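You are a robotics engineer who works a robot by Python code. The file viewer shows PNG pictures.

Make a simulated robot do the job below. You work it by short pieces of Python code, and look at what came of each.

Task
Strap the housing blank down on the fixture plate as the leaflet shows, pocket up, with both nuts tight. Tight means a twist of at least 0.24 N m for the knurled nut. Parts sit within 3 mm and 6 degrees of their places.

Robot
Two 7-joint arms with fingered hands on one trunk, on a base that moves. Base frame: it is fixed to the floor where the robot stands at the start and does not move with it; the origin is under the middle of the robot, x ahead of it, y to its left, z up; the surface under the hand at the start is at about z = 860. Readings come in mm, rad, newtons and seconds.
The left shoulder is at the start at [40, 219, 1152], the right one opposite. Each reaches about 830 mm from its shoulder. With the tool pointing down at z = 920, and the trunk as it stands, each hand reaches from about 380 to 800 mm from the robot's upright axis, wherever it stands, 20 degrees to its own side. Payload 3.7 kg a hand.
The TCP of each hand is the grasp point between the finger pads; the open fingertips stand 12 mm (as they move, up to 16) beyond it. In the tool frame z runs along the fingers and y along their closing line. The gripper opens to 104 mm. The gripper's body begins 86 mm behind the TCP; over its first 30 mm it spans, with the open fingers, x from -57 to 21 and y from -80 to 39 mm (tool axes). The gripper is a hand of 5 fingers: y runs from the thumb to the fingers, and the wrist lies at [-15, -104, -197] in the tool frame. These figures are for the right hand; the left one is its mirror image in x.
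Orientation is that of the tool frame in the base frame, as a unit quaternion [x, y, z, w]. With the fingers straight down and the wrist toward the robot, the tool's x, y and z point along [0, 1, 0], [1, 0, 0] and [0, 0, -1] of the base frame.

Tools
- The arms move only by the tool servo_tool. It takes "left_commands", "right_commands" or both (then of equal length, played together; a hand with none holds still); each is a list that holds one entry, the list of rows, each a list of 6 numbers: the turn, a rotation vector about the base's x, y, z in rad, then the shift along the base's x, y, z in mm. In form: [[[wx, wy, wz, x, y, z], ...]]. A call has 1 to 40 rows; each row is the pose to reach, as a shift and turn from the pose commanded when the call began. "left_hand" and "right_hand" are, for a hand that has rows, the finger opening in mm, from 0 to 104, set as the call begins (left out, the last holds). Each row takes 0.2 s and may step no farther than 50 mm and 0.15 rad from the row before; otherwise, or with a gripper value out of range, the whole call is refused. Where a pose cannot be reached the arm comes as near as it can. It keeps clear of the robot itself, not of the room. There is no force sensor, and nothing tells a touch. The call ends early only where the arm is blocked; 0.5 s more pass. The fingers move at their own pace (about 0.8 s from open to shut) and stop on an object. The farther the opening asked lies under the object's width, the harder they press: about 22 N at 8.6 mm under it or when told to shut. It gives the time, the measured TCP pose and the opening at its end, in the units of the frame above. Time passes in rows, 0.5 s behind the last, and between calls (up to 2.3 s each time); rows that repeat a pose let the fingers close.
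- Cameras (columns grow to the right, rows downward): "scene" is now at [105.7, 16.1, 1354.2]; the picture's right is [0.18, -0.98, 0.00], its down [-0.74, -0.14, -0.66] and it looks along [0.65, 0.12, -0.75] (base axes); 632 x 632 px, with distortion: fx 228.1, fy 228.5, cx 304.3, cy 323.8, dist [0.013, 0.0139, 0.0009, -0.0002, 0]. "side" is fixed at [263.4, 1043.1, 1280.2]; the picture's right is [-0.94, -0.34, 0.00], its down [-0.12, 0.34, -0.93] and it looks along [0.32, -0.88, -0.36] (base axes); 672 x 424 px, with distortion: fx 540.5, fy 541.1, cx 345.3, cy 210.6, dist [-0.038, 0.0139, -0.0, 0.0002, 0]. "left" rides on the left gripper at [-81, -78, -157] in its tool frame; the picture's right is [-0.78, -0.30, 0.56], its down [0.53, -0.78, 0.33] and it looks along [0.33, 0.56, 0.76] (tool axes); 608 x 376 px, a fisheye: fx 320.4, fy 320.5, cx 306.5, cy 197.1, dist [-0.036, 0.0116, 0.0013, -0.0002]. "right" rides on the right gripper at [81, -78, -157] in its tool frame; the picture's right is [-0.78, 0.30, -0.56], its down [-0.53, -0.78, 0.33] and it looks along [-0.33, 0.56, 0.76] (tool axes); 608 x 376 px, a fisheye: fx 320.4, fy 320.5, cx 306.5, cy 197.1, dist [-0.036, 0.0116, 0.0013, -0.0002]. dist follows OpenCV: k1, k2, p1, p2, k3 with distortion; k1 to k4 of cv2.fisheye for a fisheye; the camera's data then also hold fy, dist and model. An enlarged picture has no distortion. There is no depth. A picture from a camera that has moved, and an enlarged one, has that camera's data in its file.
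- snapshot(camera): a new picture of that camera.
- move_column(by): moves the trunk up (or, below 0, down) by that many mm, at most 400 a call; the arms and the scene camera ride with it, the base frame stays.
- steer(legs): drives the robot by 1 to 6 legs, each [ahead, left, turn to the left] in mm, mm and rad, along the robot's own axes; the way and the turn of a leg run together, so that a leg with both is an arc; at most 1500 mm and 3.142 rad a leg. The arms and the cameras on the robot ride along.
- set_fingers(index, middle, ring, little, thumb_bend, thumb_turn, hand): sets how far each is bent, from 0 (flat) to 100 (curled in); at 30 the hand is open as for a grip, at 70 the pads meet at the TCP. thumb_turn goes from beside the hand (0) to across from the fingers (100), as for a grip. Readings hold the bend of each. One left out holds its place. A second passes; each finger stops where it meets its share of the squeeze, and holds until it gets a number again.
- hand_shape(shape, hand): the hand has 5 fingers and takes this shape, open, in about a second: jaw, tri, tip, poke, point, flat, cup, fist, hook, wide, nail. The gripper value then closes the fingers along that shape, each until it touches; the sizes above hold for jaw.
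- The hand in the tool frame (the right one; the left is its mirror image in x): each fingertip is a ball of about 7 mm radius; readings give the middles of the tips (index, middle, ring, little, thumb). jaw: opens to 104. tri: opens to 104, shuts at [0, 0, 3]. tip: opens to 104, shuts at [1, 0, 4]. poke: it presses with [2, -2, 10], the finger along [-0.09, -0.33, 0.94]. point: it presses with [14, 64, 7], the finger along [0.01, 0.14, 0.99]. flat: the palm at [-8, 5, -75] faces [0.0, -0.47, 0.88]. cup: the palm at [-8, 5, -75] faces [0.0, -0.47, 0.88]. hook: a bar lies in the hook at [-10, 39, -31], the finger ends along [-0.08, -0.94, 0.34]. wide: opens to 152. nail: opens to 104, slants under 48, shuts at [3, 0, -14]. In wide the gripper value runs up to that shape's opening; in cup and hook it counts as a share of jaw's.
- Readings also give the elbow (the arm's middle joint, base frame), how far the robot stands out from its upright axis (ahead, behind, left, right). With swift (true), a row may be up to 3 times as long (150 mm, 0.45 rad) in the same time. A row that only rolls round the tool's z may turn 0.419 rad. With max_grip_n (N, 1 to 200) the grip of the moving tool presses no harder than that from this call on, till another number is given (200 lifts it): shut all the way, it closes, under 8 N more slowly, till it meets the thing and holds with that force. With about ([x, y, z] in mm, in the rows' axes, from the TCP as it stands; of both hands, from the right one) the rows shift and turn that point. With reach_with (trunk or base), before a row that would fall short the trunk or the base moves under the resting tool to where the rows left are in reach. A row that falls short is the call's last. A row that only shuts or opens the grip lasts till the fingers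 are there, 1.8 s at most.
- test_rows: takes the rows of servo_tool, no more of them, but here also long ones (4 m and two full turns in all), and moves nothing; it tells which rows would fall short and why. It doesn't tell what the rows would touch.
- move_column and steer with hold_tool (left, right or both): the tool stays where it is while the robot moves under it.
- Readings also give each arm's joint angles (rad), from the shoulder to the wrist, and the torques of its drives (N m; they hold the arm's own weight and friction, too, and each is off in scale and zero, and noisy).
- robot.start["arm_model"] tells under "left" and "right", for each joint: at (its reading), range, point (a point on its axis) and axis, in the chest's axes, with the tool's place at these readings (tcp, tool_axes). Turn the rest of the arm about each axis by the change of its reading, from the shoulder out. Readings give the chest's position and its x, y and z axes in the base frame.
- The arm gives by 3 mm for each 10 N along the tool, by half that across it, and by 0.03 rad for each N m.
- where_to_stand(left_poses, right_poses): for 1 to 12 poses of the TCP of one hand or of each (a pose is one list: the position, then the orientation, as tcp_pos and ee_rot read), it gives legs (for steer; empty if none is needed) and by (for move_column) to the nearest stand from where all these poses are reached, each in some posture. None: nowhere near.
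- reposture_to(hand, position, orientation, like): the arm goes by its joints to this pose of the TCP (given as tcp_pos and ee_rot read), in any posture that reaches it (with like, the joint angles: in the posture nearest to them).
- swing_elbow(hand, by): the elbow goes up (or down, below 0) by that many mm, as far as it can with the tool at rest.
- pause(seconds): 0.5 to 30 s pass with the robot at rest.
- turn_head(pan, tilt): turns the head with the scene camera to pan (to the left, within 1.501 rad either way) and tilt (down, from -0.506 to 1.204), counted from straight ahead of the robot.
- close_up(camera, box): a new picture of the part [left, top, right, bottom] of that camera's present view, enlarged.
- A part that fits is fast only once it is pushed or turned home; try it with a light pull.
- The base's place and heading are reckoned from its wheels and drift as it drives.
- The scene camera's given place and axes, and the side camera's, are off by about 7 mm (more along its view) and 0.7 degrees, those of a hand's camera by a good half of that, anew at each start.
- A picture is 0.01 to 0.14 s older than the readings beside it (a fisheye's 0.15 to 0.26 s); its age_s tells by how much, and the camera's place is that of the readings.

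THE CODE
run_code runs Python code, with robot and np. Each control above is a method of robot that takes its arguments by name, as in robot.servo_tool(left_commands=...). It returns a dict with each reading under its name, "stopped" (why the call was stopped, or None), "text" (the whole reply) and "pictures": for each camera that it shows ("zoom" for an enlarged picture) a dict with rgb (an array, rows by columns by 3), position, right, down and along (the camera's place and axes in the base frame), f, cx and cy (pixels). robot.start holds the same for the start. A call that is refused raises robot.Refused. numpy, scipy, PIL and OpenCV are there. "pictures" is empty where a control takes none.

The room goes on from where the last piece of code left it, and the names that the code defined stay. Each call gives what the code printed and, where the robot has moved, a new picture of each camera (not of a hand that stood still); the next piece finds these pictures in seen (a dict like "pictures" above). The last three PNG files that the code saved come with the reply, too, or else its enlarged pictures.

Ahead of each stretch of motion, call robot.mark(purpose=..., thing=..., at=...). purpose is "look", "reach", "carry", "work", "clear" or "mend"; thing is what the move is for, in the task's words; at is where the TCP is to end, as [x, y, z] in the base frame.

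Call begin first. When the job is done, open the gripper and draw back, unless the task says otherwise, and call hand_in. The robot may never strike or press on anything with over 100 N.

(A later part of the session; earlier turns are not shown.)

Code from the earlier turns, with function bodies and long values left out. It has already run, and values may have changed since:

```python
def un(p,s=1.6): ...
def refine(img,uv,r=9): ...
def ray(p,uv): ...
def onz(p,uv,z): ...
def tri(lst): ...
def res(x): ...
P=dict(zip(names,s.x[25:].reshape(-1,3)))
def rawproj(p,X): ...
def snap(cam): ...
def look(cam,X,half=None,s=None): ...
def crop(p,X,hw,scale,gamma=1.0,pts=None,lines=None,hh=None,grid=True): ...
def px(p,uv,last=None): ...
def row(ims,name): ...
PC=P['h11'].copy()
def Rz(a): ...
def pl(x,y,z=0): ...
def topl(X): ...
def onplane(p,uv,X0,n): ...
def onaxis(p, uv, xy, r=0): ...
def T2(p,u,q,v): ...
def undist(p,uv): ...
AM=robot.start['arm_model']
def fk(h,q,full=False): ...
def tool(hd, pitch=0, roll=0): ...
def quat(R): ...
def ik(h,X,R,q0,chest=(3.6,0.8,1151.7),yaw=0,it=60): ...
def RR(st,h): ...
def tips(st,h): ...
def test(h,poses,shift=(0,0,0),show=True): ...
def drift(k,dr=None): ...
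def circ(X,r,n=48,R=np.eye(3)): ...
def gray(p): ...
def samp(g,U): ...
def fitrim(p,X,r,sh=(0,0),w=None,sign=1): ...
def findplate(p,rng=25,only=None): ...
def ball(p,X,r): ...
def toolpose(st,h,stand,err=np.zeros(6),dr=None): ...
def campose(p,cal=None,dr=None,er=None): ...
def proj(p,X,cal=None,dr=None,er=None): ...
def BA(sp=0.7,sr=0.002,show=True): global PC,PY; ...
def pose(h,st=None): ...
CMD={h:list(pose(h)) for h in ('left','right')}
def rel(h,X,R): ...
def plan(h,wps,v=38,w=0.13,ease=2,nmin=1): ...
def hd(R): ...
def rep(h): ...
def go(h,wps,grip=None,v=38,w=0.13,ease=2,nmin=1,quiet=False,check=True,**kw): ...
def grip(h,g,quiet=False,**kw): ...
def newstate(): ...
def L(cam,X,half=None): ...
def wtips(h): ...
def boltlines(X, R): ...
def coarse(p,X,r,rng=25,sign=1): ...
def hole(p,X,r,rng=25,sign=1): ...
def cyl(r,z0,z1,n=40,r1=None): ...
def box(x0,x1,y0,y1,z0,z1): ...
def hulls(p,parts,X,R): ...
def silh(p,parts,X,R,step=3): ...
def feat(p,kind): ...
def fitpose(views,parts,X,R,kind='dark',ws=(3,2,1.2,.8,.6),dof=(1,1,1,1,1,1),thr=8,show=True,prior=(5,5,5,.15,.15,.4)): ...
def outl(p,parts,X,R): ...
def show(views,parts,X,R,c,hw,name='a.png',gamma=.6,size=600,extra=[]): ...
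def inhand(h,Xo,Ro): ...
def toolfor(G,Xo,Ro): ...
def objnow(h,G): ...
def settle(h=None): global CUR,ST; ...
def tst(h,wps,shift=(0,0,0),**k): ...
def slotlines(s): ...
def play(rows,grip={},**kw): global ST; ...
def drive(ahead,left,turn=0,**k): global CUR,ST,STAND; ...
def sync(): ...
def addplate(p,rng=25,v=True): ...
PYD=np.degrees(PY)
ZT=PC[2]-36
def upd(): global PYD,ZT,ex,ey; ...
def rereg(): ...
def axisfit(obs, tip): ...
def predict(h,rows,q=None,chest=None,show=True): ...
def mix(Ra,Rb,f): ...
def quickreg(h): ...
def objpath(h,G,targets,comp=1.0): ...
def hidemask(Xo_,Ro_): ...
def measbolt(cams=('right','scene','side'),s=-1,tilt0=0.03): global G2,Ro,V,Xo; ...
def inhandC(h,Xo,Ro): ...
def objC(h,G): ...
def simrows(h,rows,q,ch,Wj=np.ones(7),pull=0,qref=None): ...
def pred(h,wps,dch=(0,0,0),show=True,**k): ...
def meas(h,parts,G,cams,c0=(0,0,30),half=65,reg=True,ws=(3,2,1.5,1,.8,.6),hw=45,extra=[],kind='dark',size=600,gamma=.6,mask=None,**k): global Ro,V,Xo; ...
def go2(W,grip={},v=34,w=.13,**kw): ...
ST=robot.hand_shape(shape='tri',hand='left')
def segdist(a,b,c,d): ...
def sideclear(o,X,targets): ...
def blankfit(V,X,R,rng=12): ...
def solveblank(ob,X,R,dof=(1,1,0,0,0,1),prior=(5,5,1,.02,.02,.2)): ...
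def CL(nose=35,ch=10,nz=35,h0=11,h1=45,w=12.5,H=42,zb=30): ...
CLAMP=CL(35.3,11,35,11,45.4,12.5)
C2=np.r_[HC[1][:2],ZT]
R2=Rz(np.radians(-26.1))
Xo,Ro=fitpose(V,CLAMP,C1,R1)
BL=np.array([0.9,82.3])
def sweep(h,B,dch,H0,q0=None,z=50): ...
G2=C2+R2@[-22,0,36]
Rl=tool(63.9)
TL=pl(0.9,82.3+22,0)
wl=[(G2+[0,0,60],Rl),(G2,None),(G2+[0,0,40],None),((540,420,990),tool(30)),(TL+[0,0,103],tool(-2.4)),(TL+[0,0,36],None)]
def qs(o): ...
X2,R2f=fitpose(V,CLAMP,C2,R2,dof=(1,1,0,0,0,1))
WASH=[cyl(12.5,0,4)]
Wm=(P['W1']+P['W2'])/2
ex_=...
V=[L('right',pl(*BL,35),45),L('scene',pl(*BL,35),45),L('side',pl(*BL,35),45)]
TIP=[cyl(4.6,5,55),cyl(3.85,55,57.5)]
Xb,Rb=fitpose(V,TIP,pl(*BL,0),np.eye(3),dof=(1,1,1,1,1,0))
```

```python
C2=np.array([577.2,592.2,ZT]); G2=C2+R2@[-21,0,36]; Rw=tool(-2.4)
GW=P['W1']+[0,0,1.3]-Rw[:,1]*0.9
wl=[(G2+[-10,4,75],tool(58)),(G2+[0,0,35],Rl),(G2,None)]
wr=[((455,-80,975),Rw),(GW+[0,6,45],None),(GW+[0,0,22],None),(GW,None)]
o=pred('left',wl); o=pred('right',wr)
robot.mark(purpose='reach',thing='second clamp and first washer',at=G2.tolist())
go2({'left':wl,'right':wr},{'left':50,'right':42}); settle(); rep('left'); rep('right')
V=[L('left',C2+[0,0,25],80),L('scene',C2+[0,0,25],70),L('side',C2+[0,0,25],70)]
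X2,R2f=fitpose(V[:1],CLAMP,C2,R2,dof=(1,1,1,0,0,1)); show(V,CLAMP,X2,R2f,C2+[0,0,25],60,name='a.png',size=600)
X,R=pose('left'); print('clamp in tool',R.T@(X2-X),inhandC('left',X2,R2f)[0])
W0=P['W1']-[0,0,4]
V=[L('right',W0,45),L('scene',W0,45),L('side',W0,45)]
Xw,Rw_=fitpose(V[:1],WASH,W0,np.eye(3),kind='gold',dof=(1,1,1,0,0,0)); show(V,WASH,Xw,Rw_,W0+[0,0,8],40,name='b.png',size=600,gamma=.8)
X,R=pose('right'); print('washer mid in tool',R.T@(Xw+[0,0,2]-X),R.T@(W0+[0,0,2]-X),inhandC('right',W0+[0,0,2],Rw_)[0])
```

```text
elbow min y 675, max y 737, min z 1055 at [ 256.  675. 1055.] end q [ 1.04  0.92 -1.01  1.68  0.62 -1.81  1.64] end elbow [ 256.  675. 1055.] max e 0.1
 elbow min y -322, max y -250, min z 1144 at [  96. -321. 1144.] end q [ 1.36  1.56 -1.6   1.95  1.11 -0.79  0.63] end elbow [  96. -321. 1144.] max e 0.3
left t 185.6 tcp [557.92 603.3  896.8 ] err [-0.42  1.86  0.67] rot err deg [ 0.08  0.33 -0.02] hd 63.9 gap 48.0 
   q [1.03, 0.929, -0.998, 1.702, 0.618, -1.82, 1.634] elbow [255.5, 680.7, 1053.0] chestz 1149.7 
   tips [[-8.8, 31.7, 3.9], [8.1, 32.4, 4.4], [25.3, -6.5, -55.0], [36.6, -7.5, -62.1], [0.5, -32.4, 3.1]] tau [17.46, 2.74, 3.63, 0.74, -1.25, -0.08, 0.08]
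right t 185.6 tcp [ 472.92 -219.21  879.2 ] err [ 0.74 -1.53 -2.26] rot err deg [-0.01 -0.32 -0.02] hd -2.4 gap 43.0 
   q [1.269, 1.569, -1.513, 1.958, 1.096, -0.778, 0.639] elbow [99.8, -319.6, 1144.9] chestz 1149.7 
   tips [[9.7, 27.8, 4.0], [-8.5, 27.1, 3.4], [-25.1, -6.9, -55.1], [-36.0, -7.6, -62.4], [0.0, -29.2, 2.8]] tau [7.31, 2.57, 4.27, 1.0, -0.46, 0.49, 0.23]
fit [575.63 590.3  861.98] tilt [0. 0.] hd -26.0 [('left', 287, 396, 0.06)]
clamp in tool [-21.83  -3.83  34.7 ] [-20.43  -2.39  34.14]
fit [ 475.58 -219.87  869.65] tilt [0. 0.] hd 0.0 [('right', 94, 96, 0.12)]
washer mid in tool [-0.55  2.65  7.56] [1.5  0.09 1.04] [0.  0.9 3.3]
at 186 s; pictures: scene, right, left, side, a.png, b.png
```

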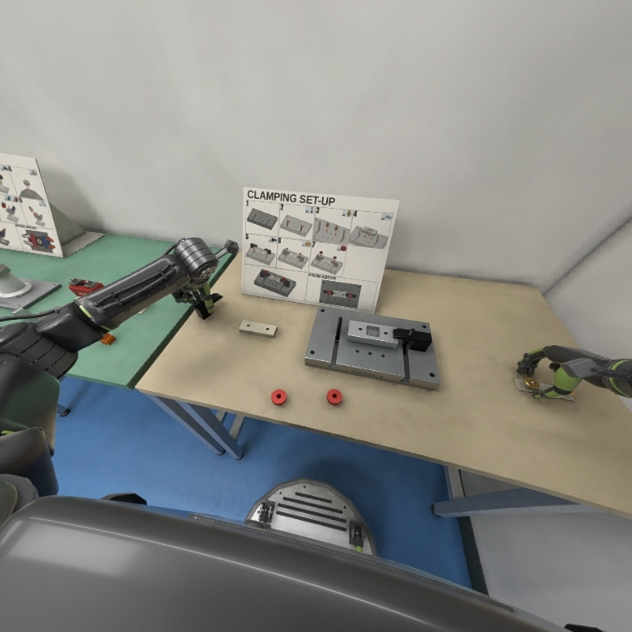

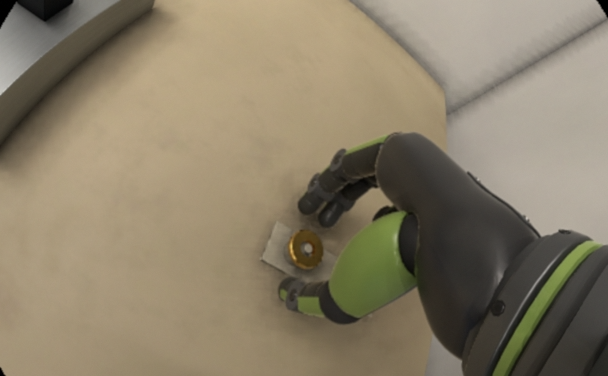

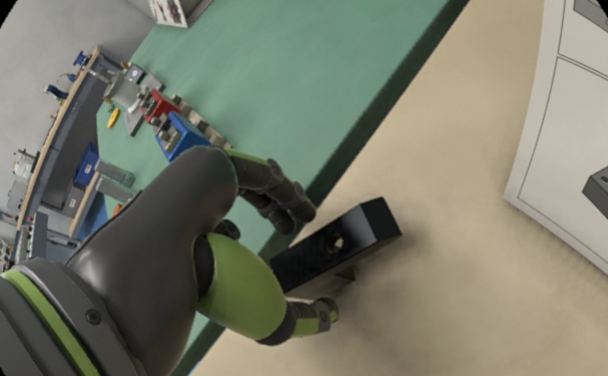

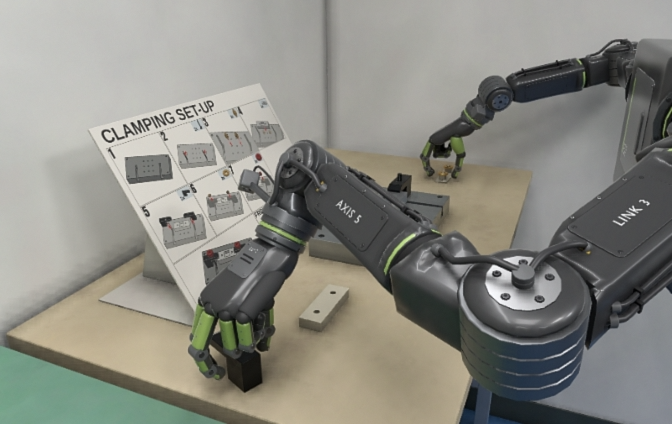

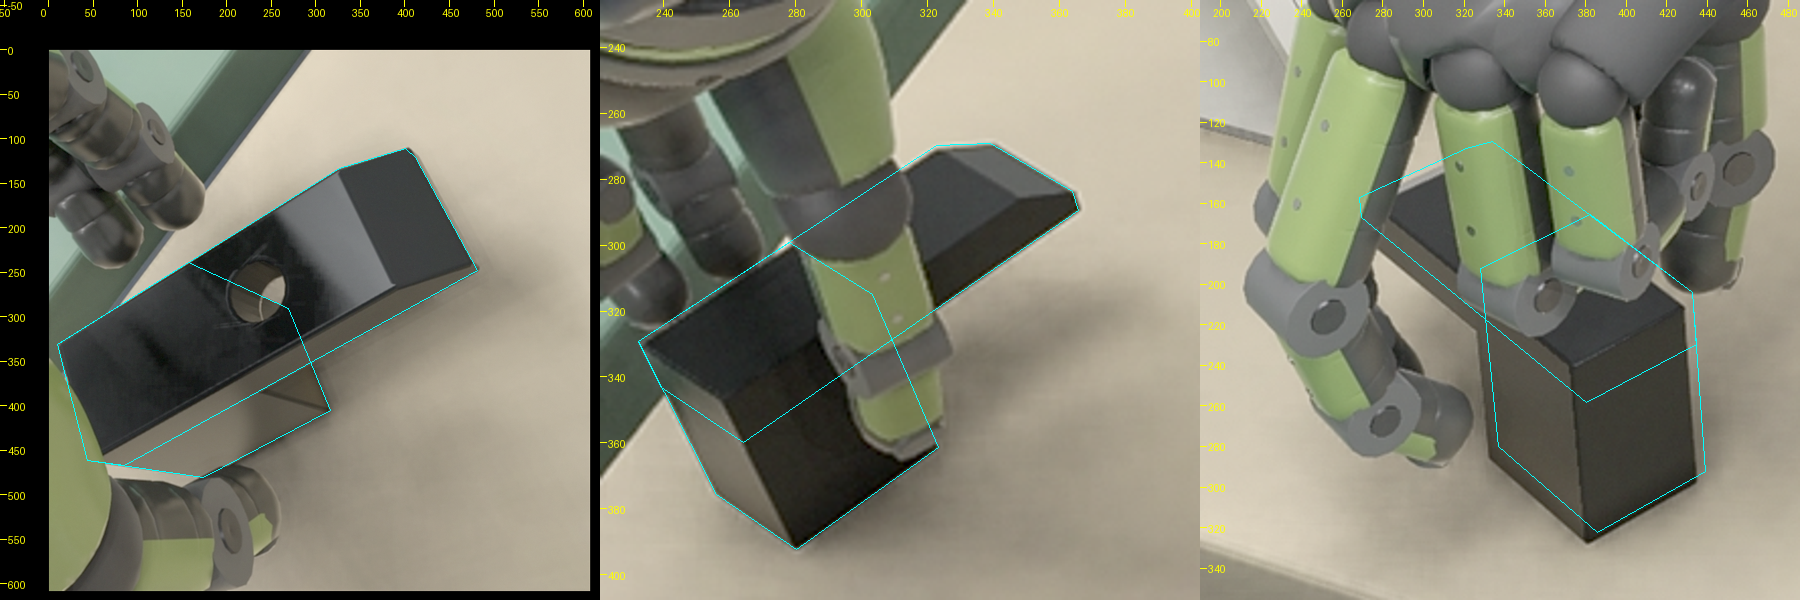

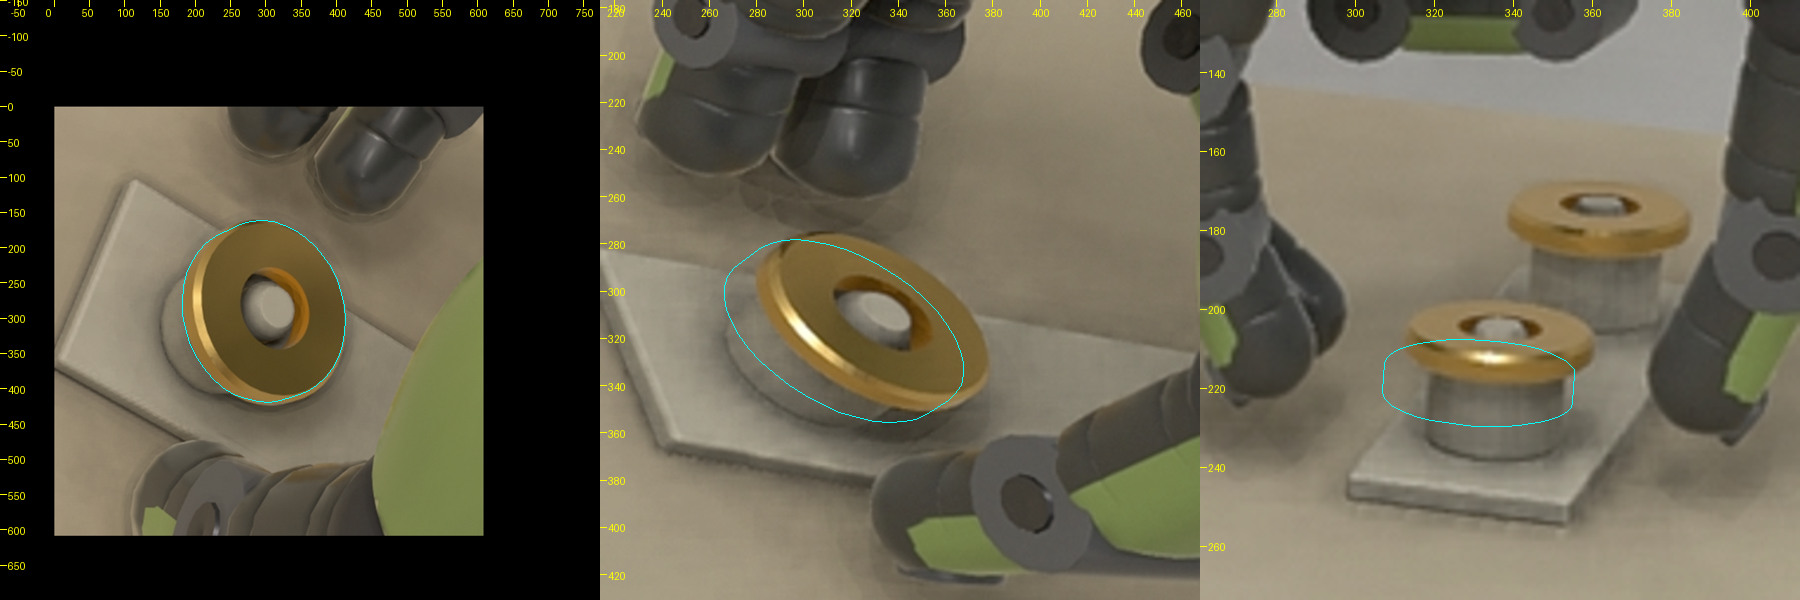

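```python
play({'left':[(CMD['left'][0]-Rl[:,1]*2.2,Rl)]*5},{'left':0},max_grip_n=18)
play({'right':[(CMD['right'][0]+[0,1.1,1.5],Rw)]*5},{'right':0},max_grip_n=6)
settle(); rep('left'); rep('right')
V=[L('left',C2+[0,0,25],80),L('scene',C2+[0,0,25],70),L('side',C2+[0,0,25],70)]
X2,R2f=fitpose(V,CLAMP,C2,R2); show(V,CLAMP,X2,R2f,C2+[0,0,25],60,name='a.png',size=600)
GL=inhandC('left',X2,R2f); print(GL)
WASH=[np.r_[cyl(11.7,0,4),cyl(12.5,.8,3.2)]]
V=[L('right',W0,45),L('scene',W0,45),L('side',W0,45)]
Xw,Rw_=fitpose(V,WASH,W0,np.eye(3),kind='gold',dof=(1,1,1,1,1,0)); show(V,WASH,Xw,Rw_,W0+[0,0,8],35,name='b.png',size=600,gamma=.8,extra=[circ(Xw+Rw_@[0,0,4],5.5,R=Rw_)])
X,R=pose('right'); print('washer mid in tool',R.T@(Xw+[0,0,2]-X))
```

```text
left t 189.1 tcp [557.62 601.7  895.2 ] err [ 0.24  2.24 -0.93] rot err deg [ 0.08  0.33 -0.02] hd 63.9 gap 19.3 
   q [1.028, 0.925, -1.0, 1.705, 0.616, -1.824, 1.639] elbow [256.5, 679.2, 1054.5] chestz 1149.7 
   tips [[-10.0, 16.8, 4.3], [8.4, 17.3, 2.9], [24.0, -4.5, -66.1], [37.2, -5.3, -71.0], [0.4, -17.9, 2.1]] tau [17.95, 2.8, 4.02, 0.81, -1.3, 0.05, 0.11]
right t 189.1 tcp [ 473.72 -217.21  881.7 ] err [ 1.54 -0.63 -1.26] rot err deg [-0.01 -0.32 -0.02] hd -2.4 gap 18.1 
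   q [1.271, 1.571, -1.511, 1.963, 1.096, -0.782, 0.641] elbow [95.1, -318.6, 1146.3] chestz 1149.7 
   tips [[9.0, 12.8, 3.9], [-8.3, 14.5, 4.1], [-25.1, -6.9, -61.2], [-35.6, -6.0, -66.6], [0.1, -18.8, 2.6]] tau [7.06, 2.49, 4.6, 1.58, -0.45, 0.46, 0.2]
fit [576.78 590.57 860.28] tilt [-0.97 -0.43] hd -27.9 [('left', 181, 393, 0.14), ('scene', 190, 235, 0.29), ('side', 176, 326, 0.22)]
(array([-21.34,   0.55,  35.84]), array([[-1.  , -0.03,  0.01],
       [-0.03,  1.  , -0.01],
       [-0.01, -0.01, -1.  ]]))
fit [ 473.74 -218.78  876.53] tilt [2.49 0.43] hd -0.0 [('right', 79, 93, 0.25), ('scene', 67, 107, 0.2), ('side', 48, 58, 0.14)]
washer mid in tool [-1.57  0.07  3.17]
at 189 s; pictures: scene, right, left, side, a.png, b.png
```

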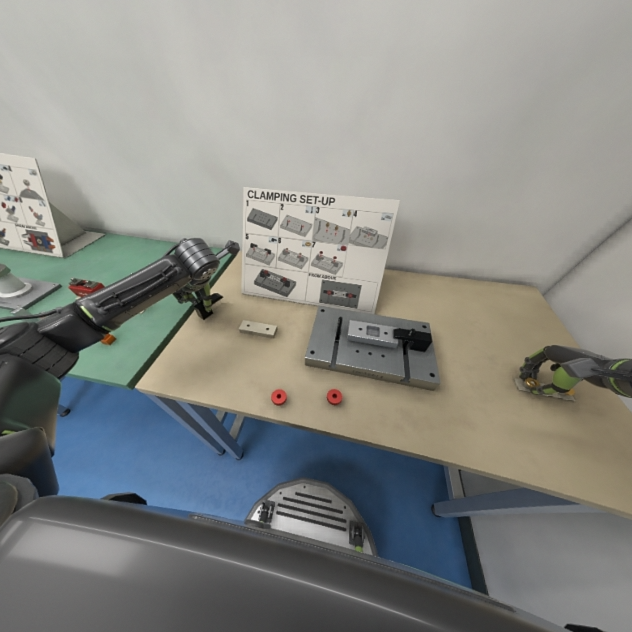

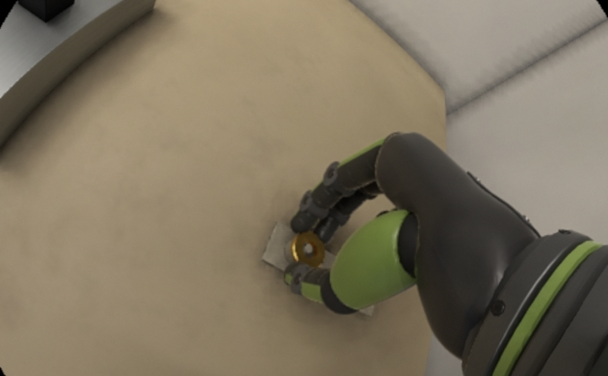

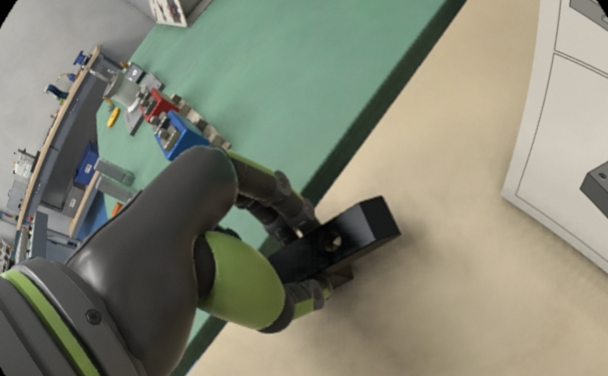

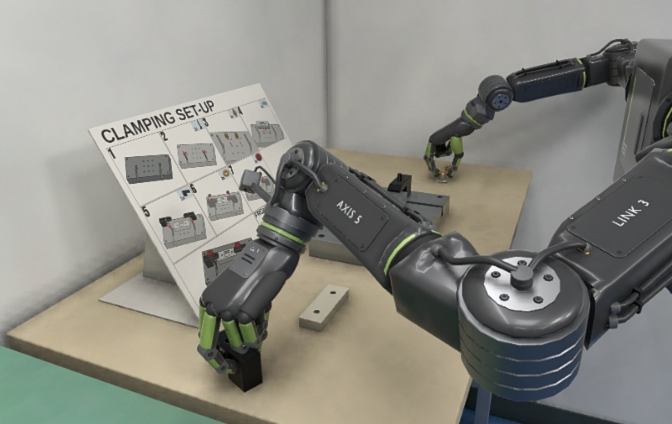

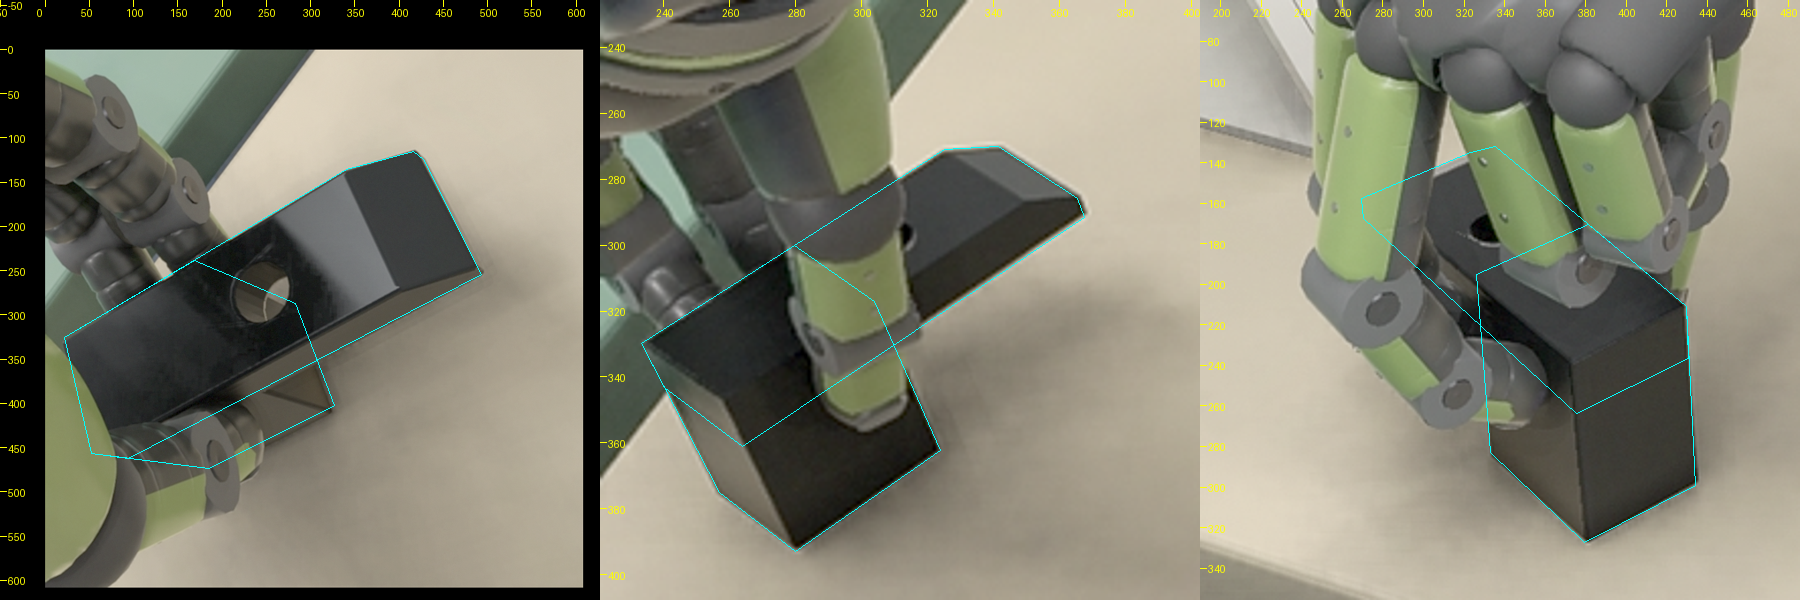

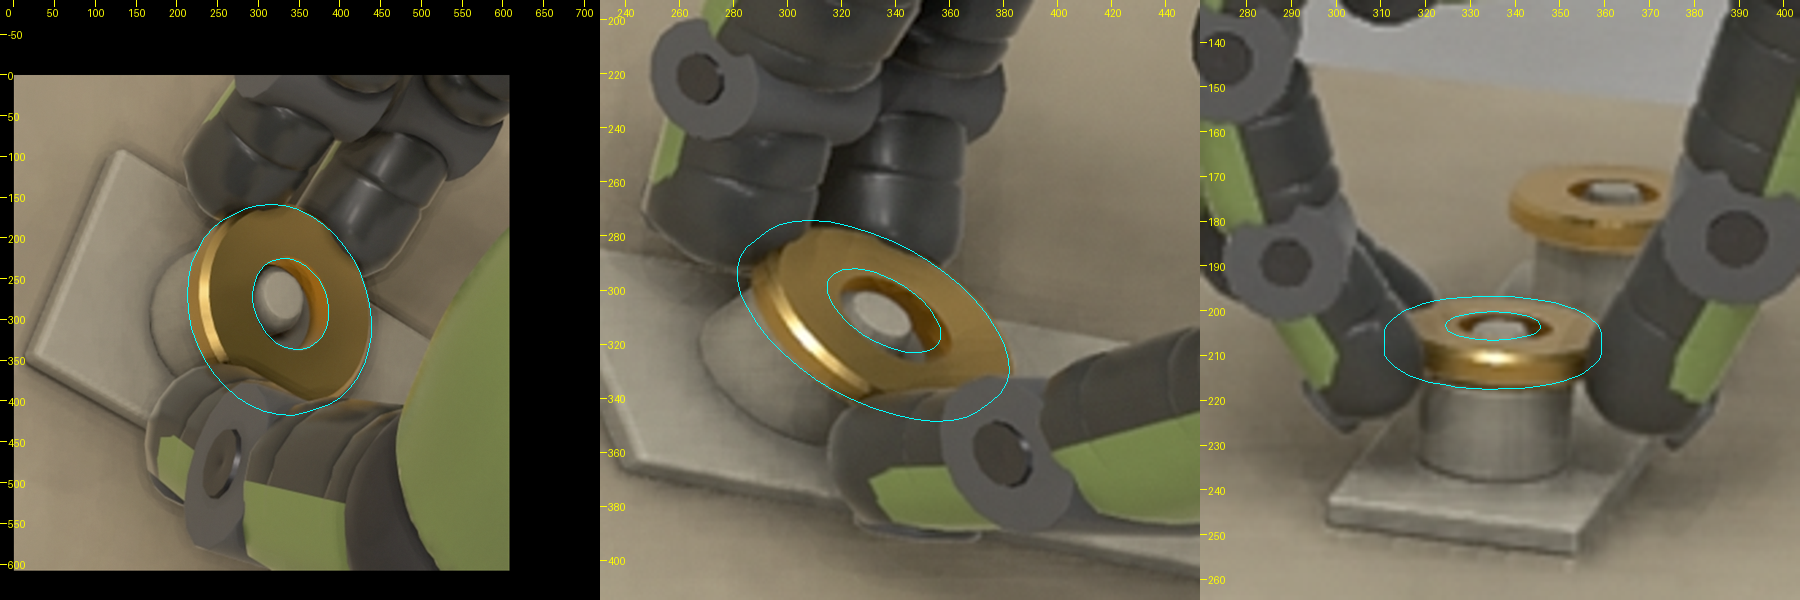

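```python
WASH=[np.r_[cyl(11.3,0,4),cyl(12.0,.7,3.3)]]
GWs=inhandC('right',Xw,Rw_)
RCL=Rz(np.radians(PYD-90))
Xt,Rt=toolfor(GL,pl(BL[0],BL[1]+2,42),RCL); print(Xt,hd(Rt))
Xl,Xr=CMD['left'][0].copy(),CMD['right'][0].copy()
play({'left':[(Xl+[0,0,z],Rl) for z in (4,12,26)],'right':[(Xr+[0,0,z],Rw) for z in (3,9,19)]}) if False else None
wl=[(Xl+[0,0,35],None),((540,500,975),mix(Rl,Rt,.35)),(Xt+[3,70,12],mix(Rl,Rt,.92)),(Xt,Rt)]
wr=[(Xr+[0,0,30],None),((490,-170,960),None),((505,-95,990),tool(5))]
o=pred('left',wl); print(qs(o)); o=pred('right',wr)
robot.mark(purpose='carry',thing='second clamp',at=toolfor(GL,pl(*BL,0),RCL)[0].tolist())
go2({'left':wl,'right':wr}); settle(); rep('left'); rep('right')
quickreg('right')
GL=meas('left',CLAMP,GL,['left','right','scene'],c0=(0,0,20),half=90,hw=60,extra=[circ(pl(*BL,57.5),3.85)])
```

```text
[522.02 235.83 974.23] -0.5679338821424814
 elbow min y 519, max y 679, min z 1058 at [ 259.  676. 1058.] end q [ 1.27  0.33 -1.15  1.88  0.73 -1.81  1.24] end elbow [ 369.  519. 1068.] max e 0.1
(array([ 1.05,  0.33, -1.15,  1.7 ,  0.62, -1.93,  1.23]), array([ 1.27,  0.93, -0.97,  2.01,  0.78, -1.81,  1.63]))
 elbow min y -322, max y -305, min z 1145 at [ 179. -305. 1145.] end q [ 1.47  1.3  -1.33  2.06  1.2  -1.21  0.72] end elbow [ 179. -305. 1145.] max e 0.2
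left t 193.1 tcp [521.76 234.9  974.  ] err [-0.26 -0.93 -0.23] rot err deg [-0.04  0.   -0.07] hd -0.6 gap 19.2 
   q [1.337, 0.356, -1.232, 1.892, 0.791, -1.765, 1.297] elbow [372.4, 527.3, 1089.3] chestz 1150.4 
   tips [[-9.0, 17.0, 3.8], [8.4, 17.3, 2.9], [25.2, -4.0, -65.2], [37.2, -5.3, -71.0], [0.4, -17.9, 2.1]] tau [21.75, -0.51, 4.76, 0.48, -1.71, 0.25, 0.13]
right t 193.1 tcp [504.9 -95.3 987.9] err [-0.1 -0.3 -2.1] rot err deg [-0.01  0.16 -0.21] hd 4.8 gap 17.3 
   q [1.534, 1.309, -1.403, 2.073, 1.204, -1.196, 0.742] elbow [177.5, -300.8, 1152.3] chestz 1150.4 
   tips [[7.8, 13.2, 3.9], [-8.3, 14.5, 4.1], [-25.5, -5.5, -62.0], [-36.9, -5.8, -68.1], [0.1, -18.8, 2.6]] tau [9.24, 0.22, 4.3, 0.34, -0.65, 0.47, 0.17]
 reg right 10 [ 0.45  0.62 -1.05] [-0.04  0.04  0.05] rms 0.5
 reg scene 6 [-0.14  0.16 -0.08] [0.02 0.02 0.01] rms 0.2
 reg left 7 [-0.57  0.9  -1.27] [ 0.    0.05 -0.02] rms 0.6
 reg scene 6 [-0.14  0.16 -0.08] [0.02 0.02 0.01] rms 0.2
fit [521.28 214.32 937.04] tilt [ 0.15 -2.71] hd -91.5 [('left', 227, 398, 0.23), ('right', 356, 424, 0.12), ('scene', 364, 405, 0.17)]
in plate [ 0.35 83.68 40.91] slip [-0.62 -0.55  1.09] [ 0.17  2.7  -0.87]
at 193 s; pictures: scene, right, left, side, a.png
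```

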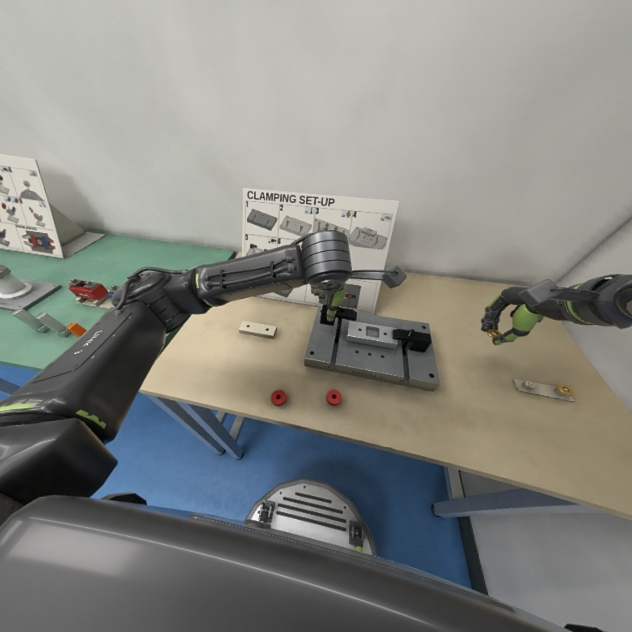

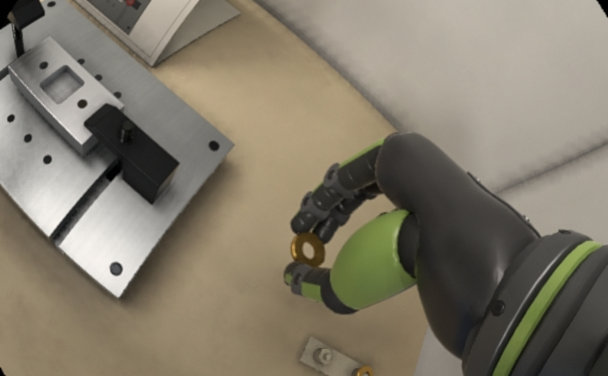

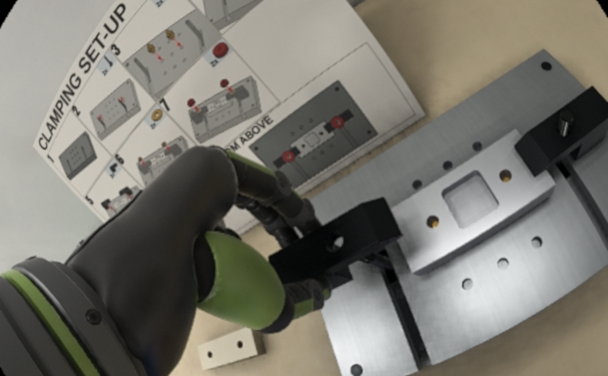

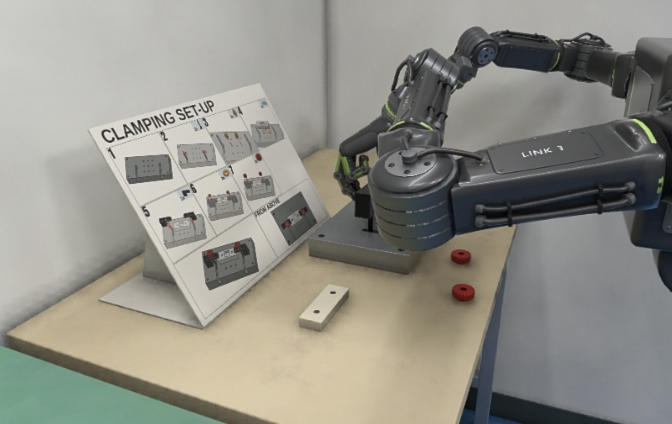

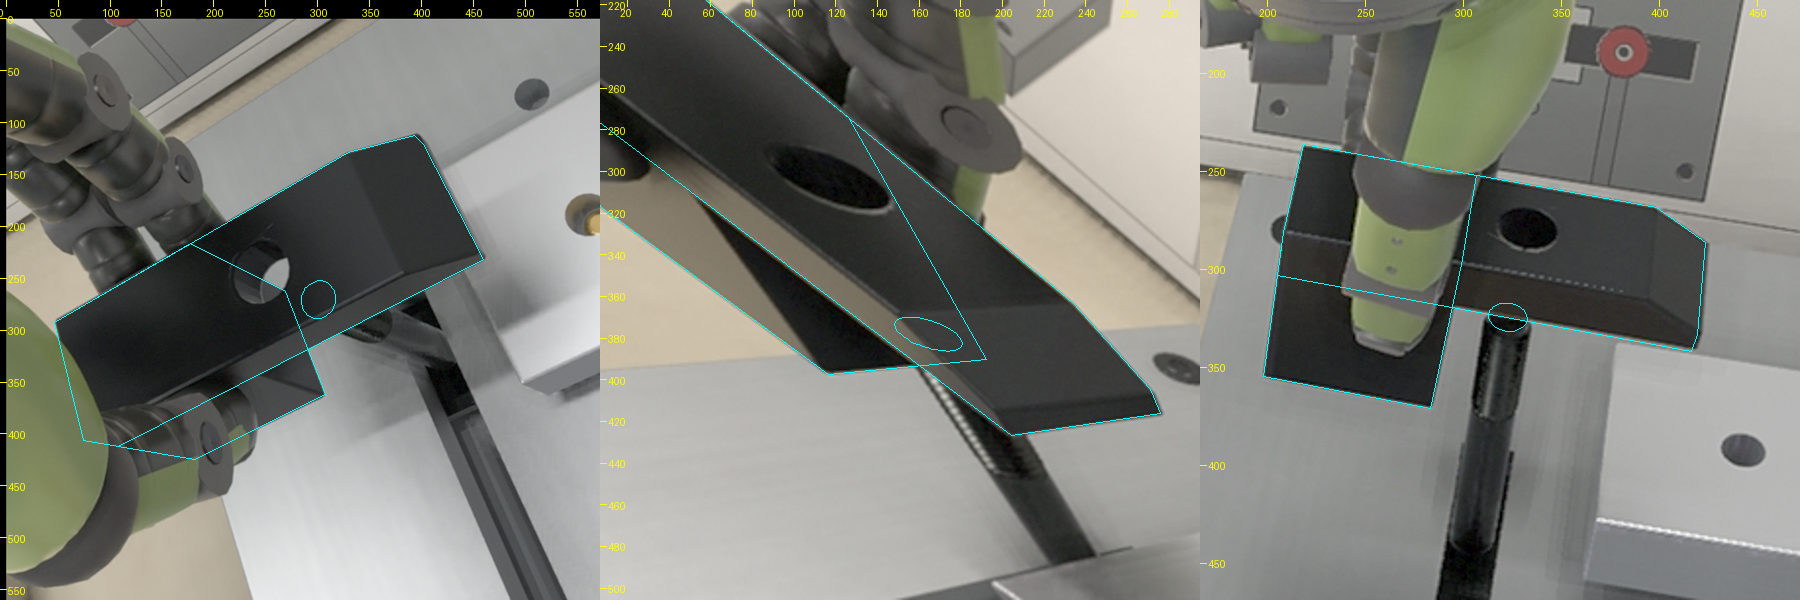

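```python
BL=np.array([0.9,82.4])
Xt,Rt=toolfor(GL,pl(*BL,30.5),RCL)
go('left',[(Xt,Rt)],v=5,w=.025,ease=1); settle(); quickreg('right')
GL=meas('left',CLAMP,GL,['left','right','scene'],c0=(0,0,20),half=90,hw=60,extra=[circ(pl(*BL,57.5),3.85)])
print('hole bottom',topl(Xo+Ro@[0,0,30]))
```

```text
left t 194.2 tcp [521.96 236.1  961.5 ] err [-0.79 -0.15 -1.26] rot err deg [-0.01 -0.1  -0.19] hd -1.6 gap 19.2 
   q [1.316, 0.401, -1.239, 1.923, 0.791, -1.696, 1.309] elbow [366.4, 540.7, 1080.1] chestz 1148.5 
   tips [[-9.0, 17.0, 3.8], [8.4, 17.3, 2.9], [25.2, -4.0, -65.2], [37.2, -5.3, -71.0], [-1.2, -18.3, 3.7]] tau [20.93, -0.54, 4.83, 0.51, -1.73, 0.37, 0.15]
 reg right 11 [ 0.61  0.26 -1.21] [-0.02  0.03  0.02] rms 1.0
 reg scene 6 [-0.08  0.16 -0.03] [0.02 0.01 0.01] rms 0.1
 reg left 7 [0.44 0.36 0.18] [ 0.01 -0.01  0.  ] rms 0.3
 reg scene 6 [-0.08  0.16 -0.03] [0.02 0.01 0.01] rms 0.1
fit [520.65 214.68 926.21] tilt [ 0.67 -0.17] hd -91.8 [('left', 243, 400, 0.15), ('right', 346, 422, 0.13), ('scene', 335, 400, 0.2)]
in plate [-0.29 84.02 30.09] slip [ 1.65 -1.16  0.37] [ 0.65  0.15 -0.61]
hole bottom [ 0.06 83.94 60.09]
at 195 s; pictures: scene, left, side, a.png
```

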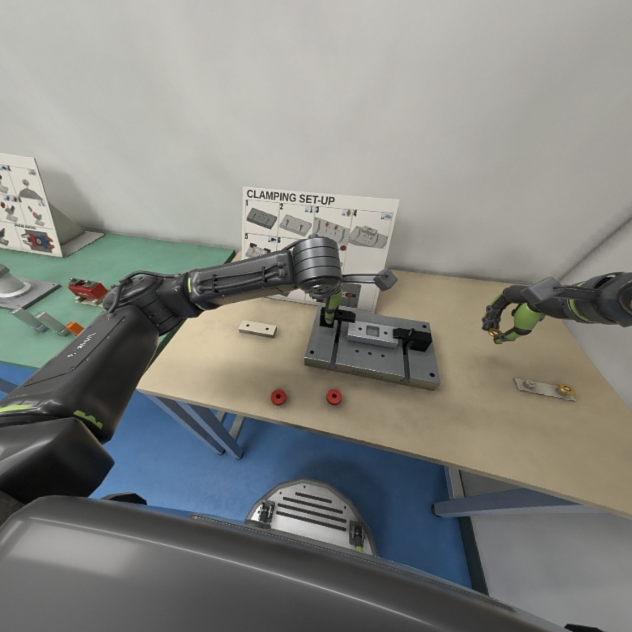

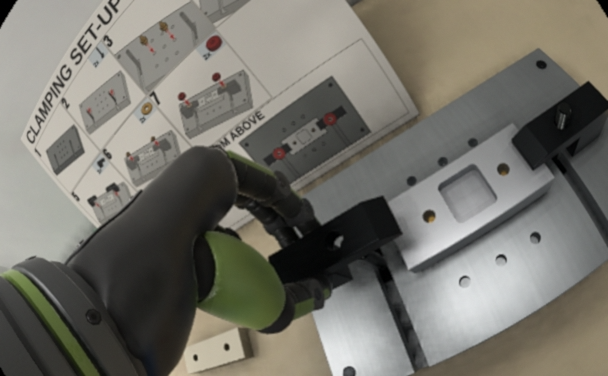

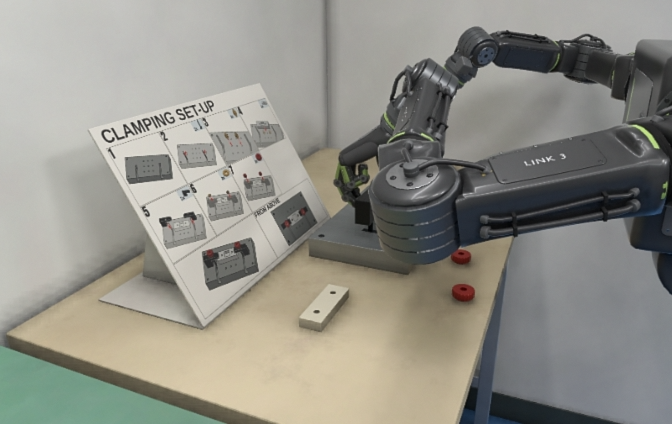

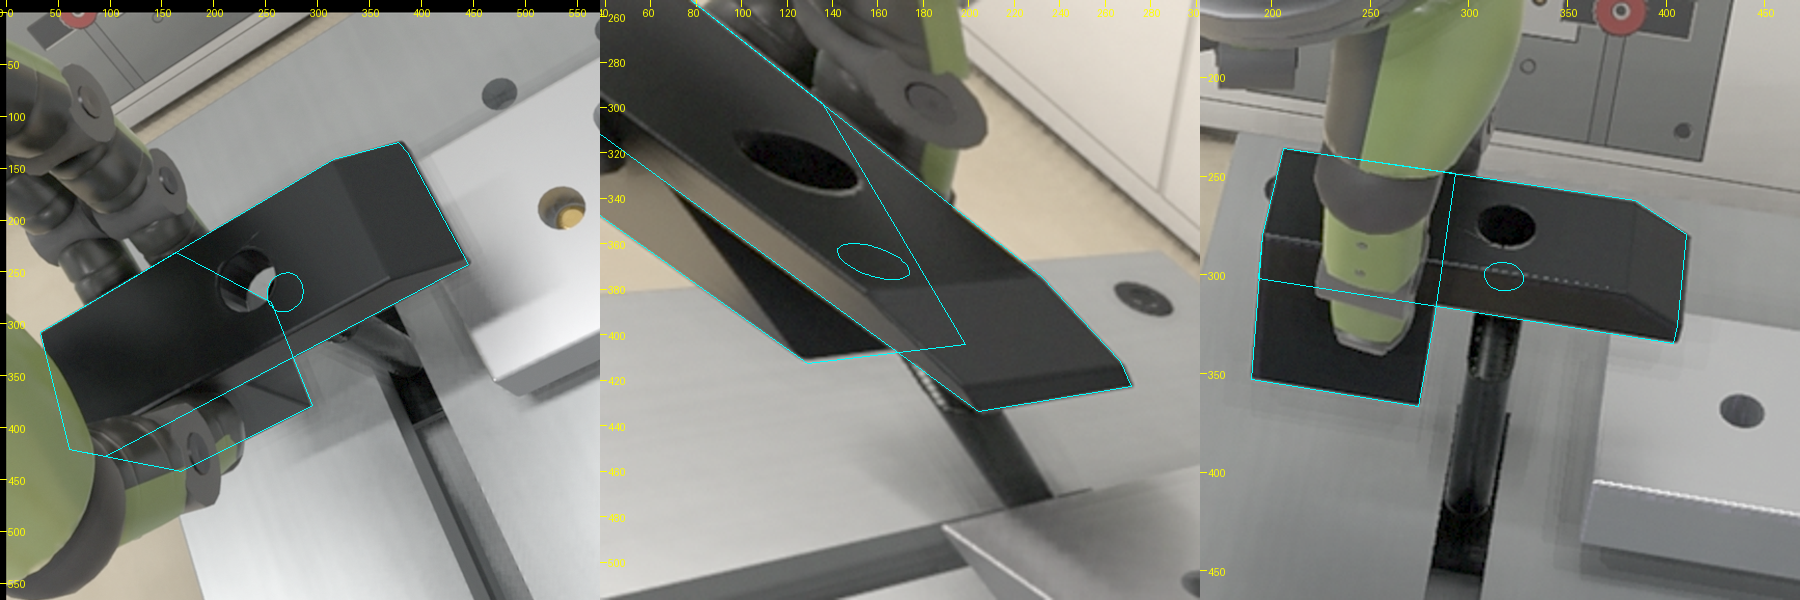

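```python
Ro_=Ro.copy(); hb=Xo+Ro@[0,0,30]; d=pl(*BL,60)-hb; d[2]=0
X0,R0=CMD['left']
play({'left':[(X0+d*.9+[0,0,-.5],R0),(X0+d*.9+[0,0,-1.8],R0),(X0+d*.9+[0,0,-3.8],R0)]}); settle(); quickreg('right')
GL=meas('left',CLAMP,GL,['left','right','scene'],c0=(0,0,20),half=90,hw=60,extra=[circ(pl(*BL,57.5),3.85)])
print('hole bottom',topl(Xo+Ro@[0,0,30]))
```

```text
reg right 10 [ 0.48  0.41 -1.28] [-0.03  0.04  0.03] rms 0.5
 reg scene 6 [-0.1   0.15 -0.03] [0.01 0.01 0.01] rms 0.1
 reg left 7 [ 1.04  1.4  -0.04] [ 0.04 -0.01 -0.14] rms 0.6
 reg scene 6 [-0.09  0.15 -0.03] [0.01 0.01 0.01] rms 0.1
fit [520.94 213.68 922.66] tilt [ 0.73 -0.14] hd -91.7 [('left', 237, 400, 0.19), ('right', 356, 434, 0.16), ('scene', 331, 397, 0.2)]
in plate [ 0.04 83.03 26.54] slip [ 0.4  -0.42 -0.26] [ 0.07 -0.04 -0.05]
hole bottom [ 0.43 82.97 56.53]
at 196 s; pictures: scene, left, side, a.png
```

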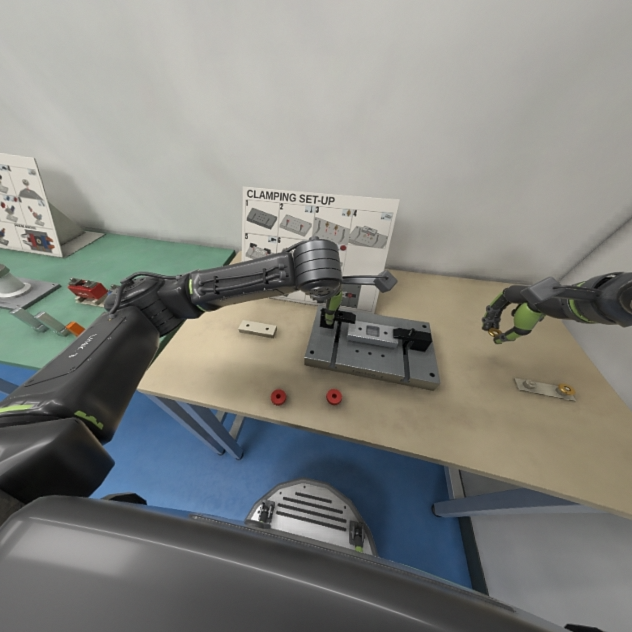

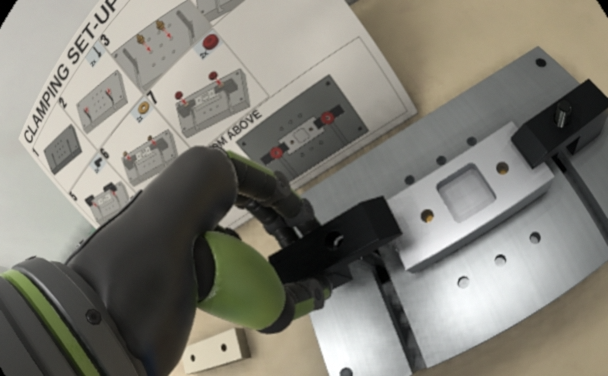

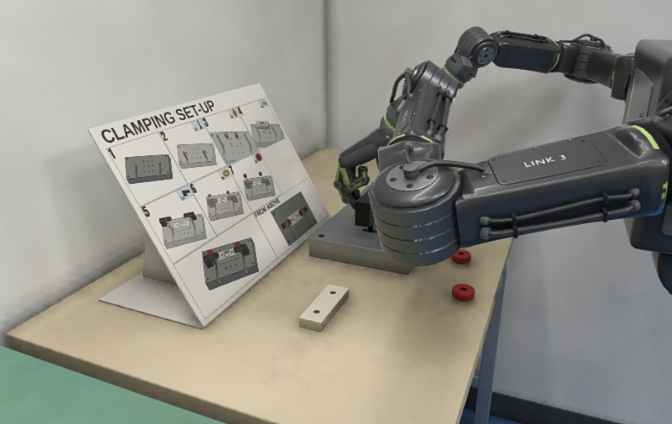

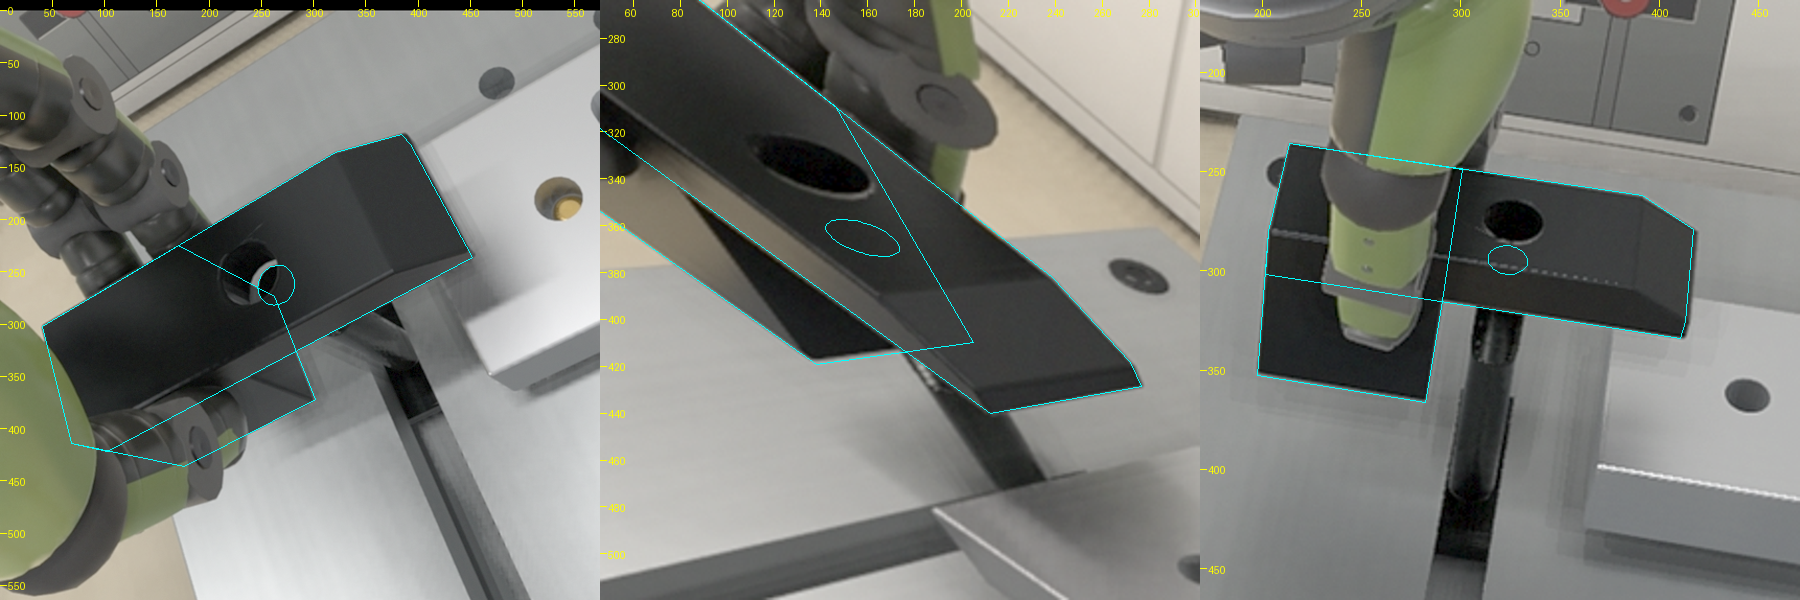

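```python
Xa,Ra=toolfor(GL,pl(0.7,82.6,23),RCL); Xt,Rt=toolfor(GL,pl(0.8,82.5,-0.3),RCL)
go('left',[(Xa,mix(CMD['left'][1],Ra,.5)),(Xa+[0,0,-6],Ra),(Xt,Rt)],v=5,w=.02,ease=1); settle(); quickreg('right')
GL=meas('left',CLAMP,GL,['left','right','scene'],c0=(0,0,25),half=90,hw=60,extra=[circ(pl(*BL,57.5),3.85)])
print('hole bottom',topl(Xo+Ro@[0,0,30]))
```

```text
left t 197.9 tcp [523.16 234.3  931.3 ] err [-0.79 -0.04 -0.8 ] rot err deg [-0.2   0.15 -0.04] hd -2.1 gap 18.6 
   q [1.257, 0.41, -1.278, 1.922, 0.717, -1.639, 1.314] elbow [360.5, 545.9, 1060.3] chestz 1148.6 
   tips [[-8.4, 15.9, 4.5], [8.4, 17.3, 2.9], [25.2, -4.0, -65.2], [37.2, -5.3, -71.0], [0.8, -17.5, 2.3]] tau [20.45, -0.95, 4.6, 1.09, -1.71, 0.18, 0.16]
 reg right 11 [ 0.49  0.3  -1.36] [-0.01  0.04  0.02] rms 0.8
 reg scene 7 [-0.11  0.15 -0.06] [0.02 0.01 0.  ] rms 0.2
 reg left 4 [0.75 0.23 0.17] [-0.   -0.01 -0.07] rms 0.4
 reg scene 7 [-0.11  0.15 -0.06] [0.02 0.01 0.  ] rms 0.2
fit [521.36 212.74 895.93] tilt [-0.06  0.39] hd -94.0 [('left', 240, 398, 0.13), ('right', 334, 452, 0.1), ('scene', 295, 380, 0.22)]
in plate [ 0.5  82.11 -0.19] slip [-0.4  -0.3  -0.09] [-0.01 -0.39  1.64]
hole bottom [ 0.46 82.31 29.81]
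at 198 s; pictures: scene, left, side, a.png
```

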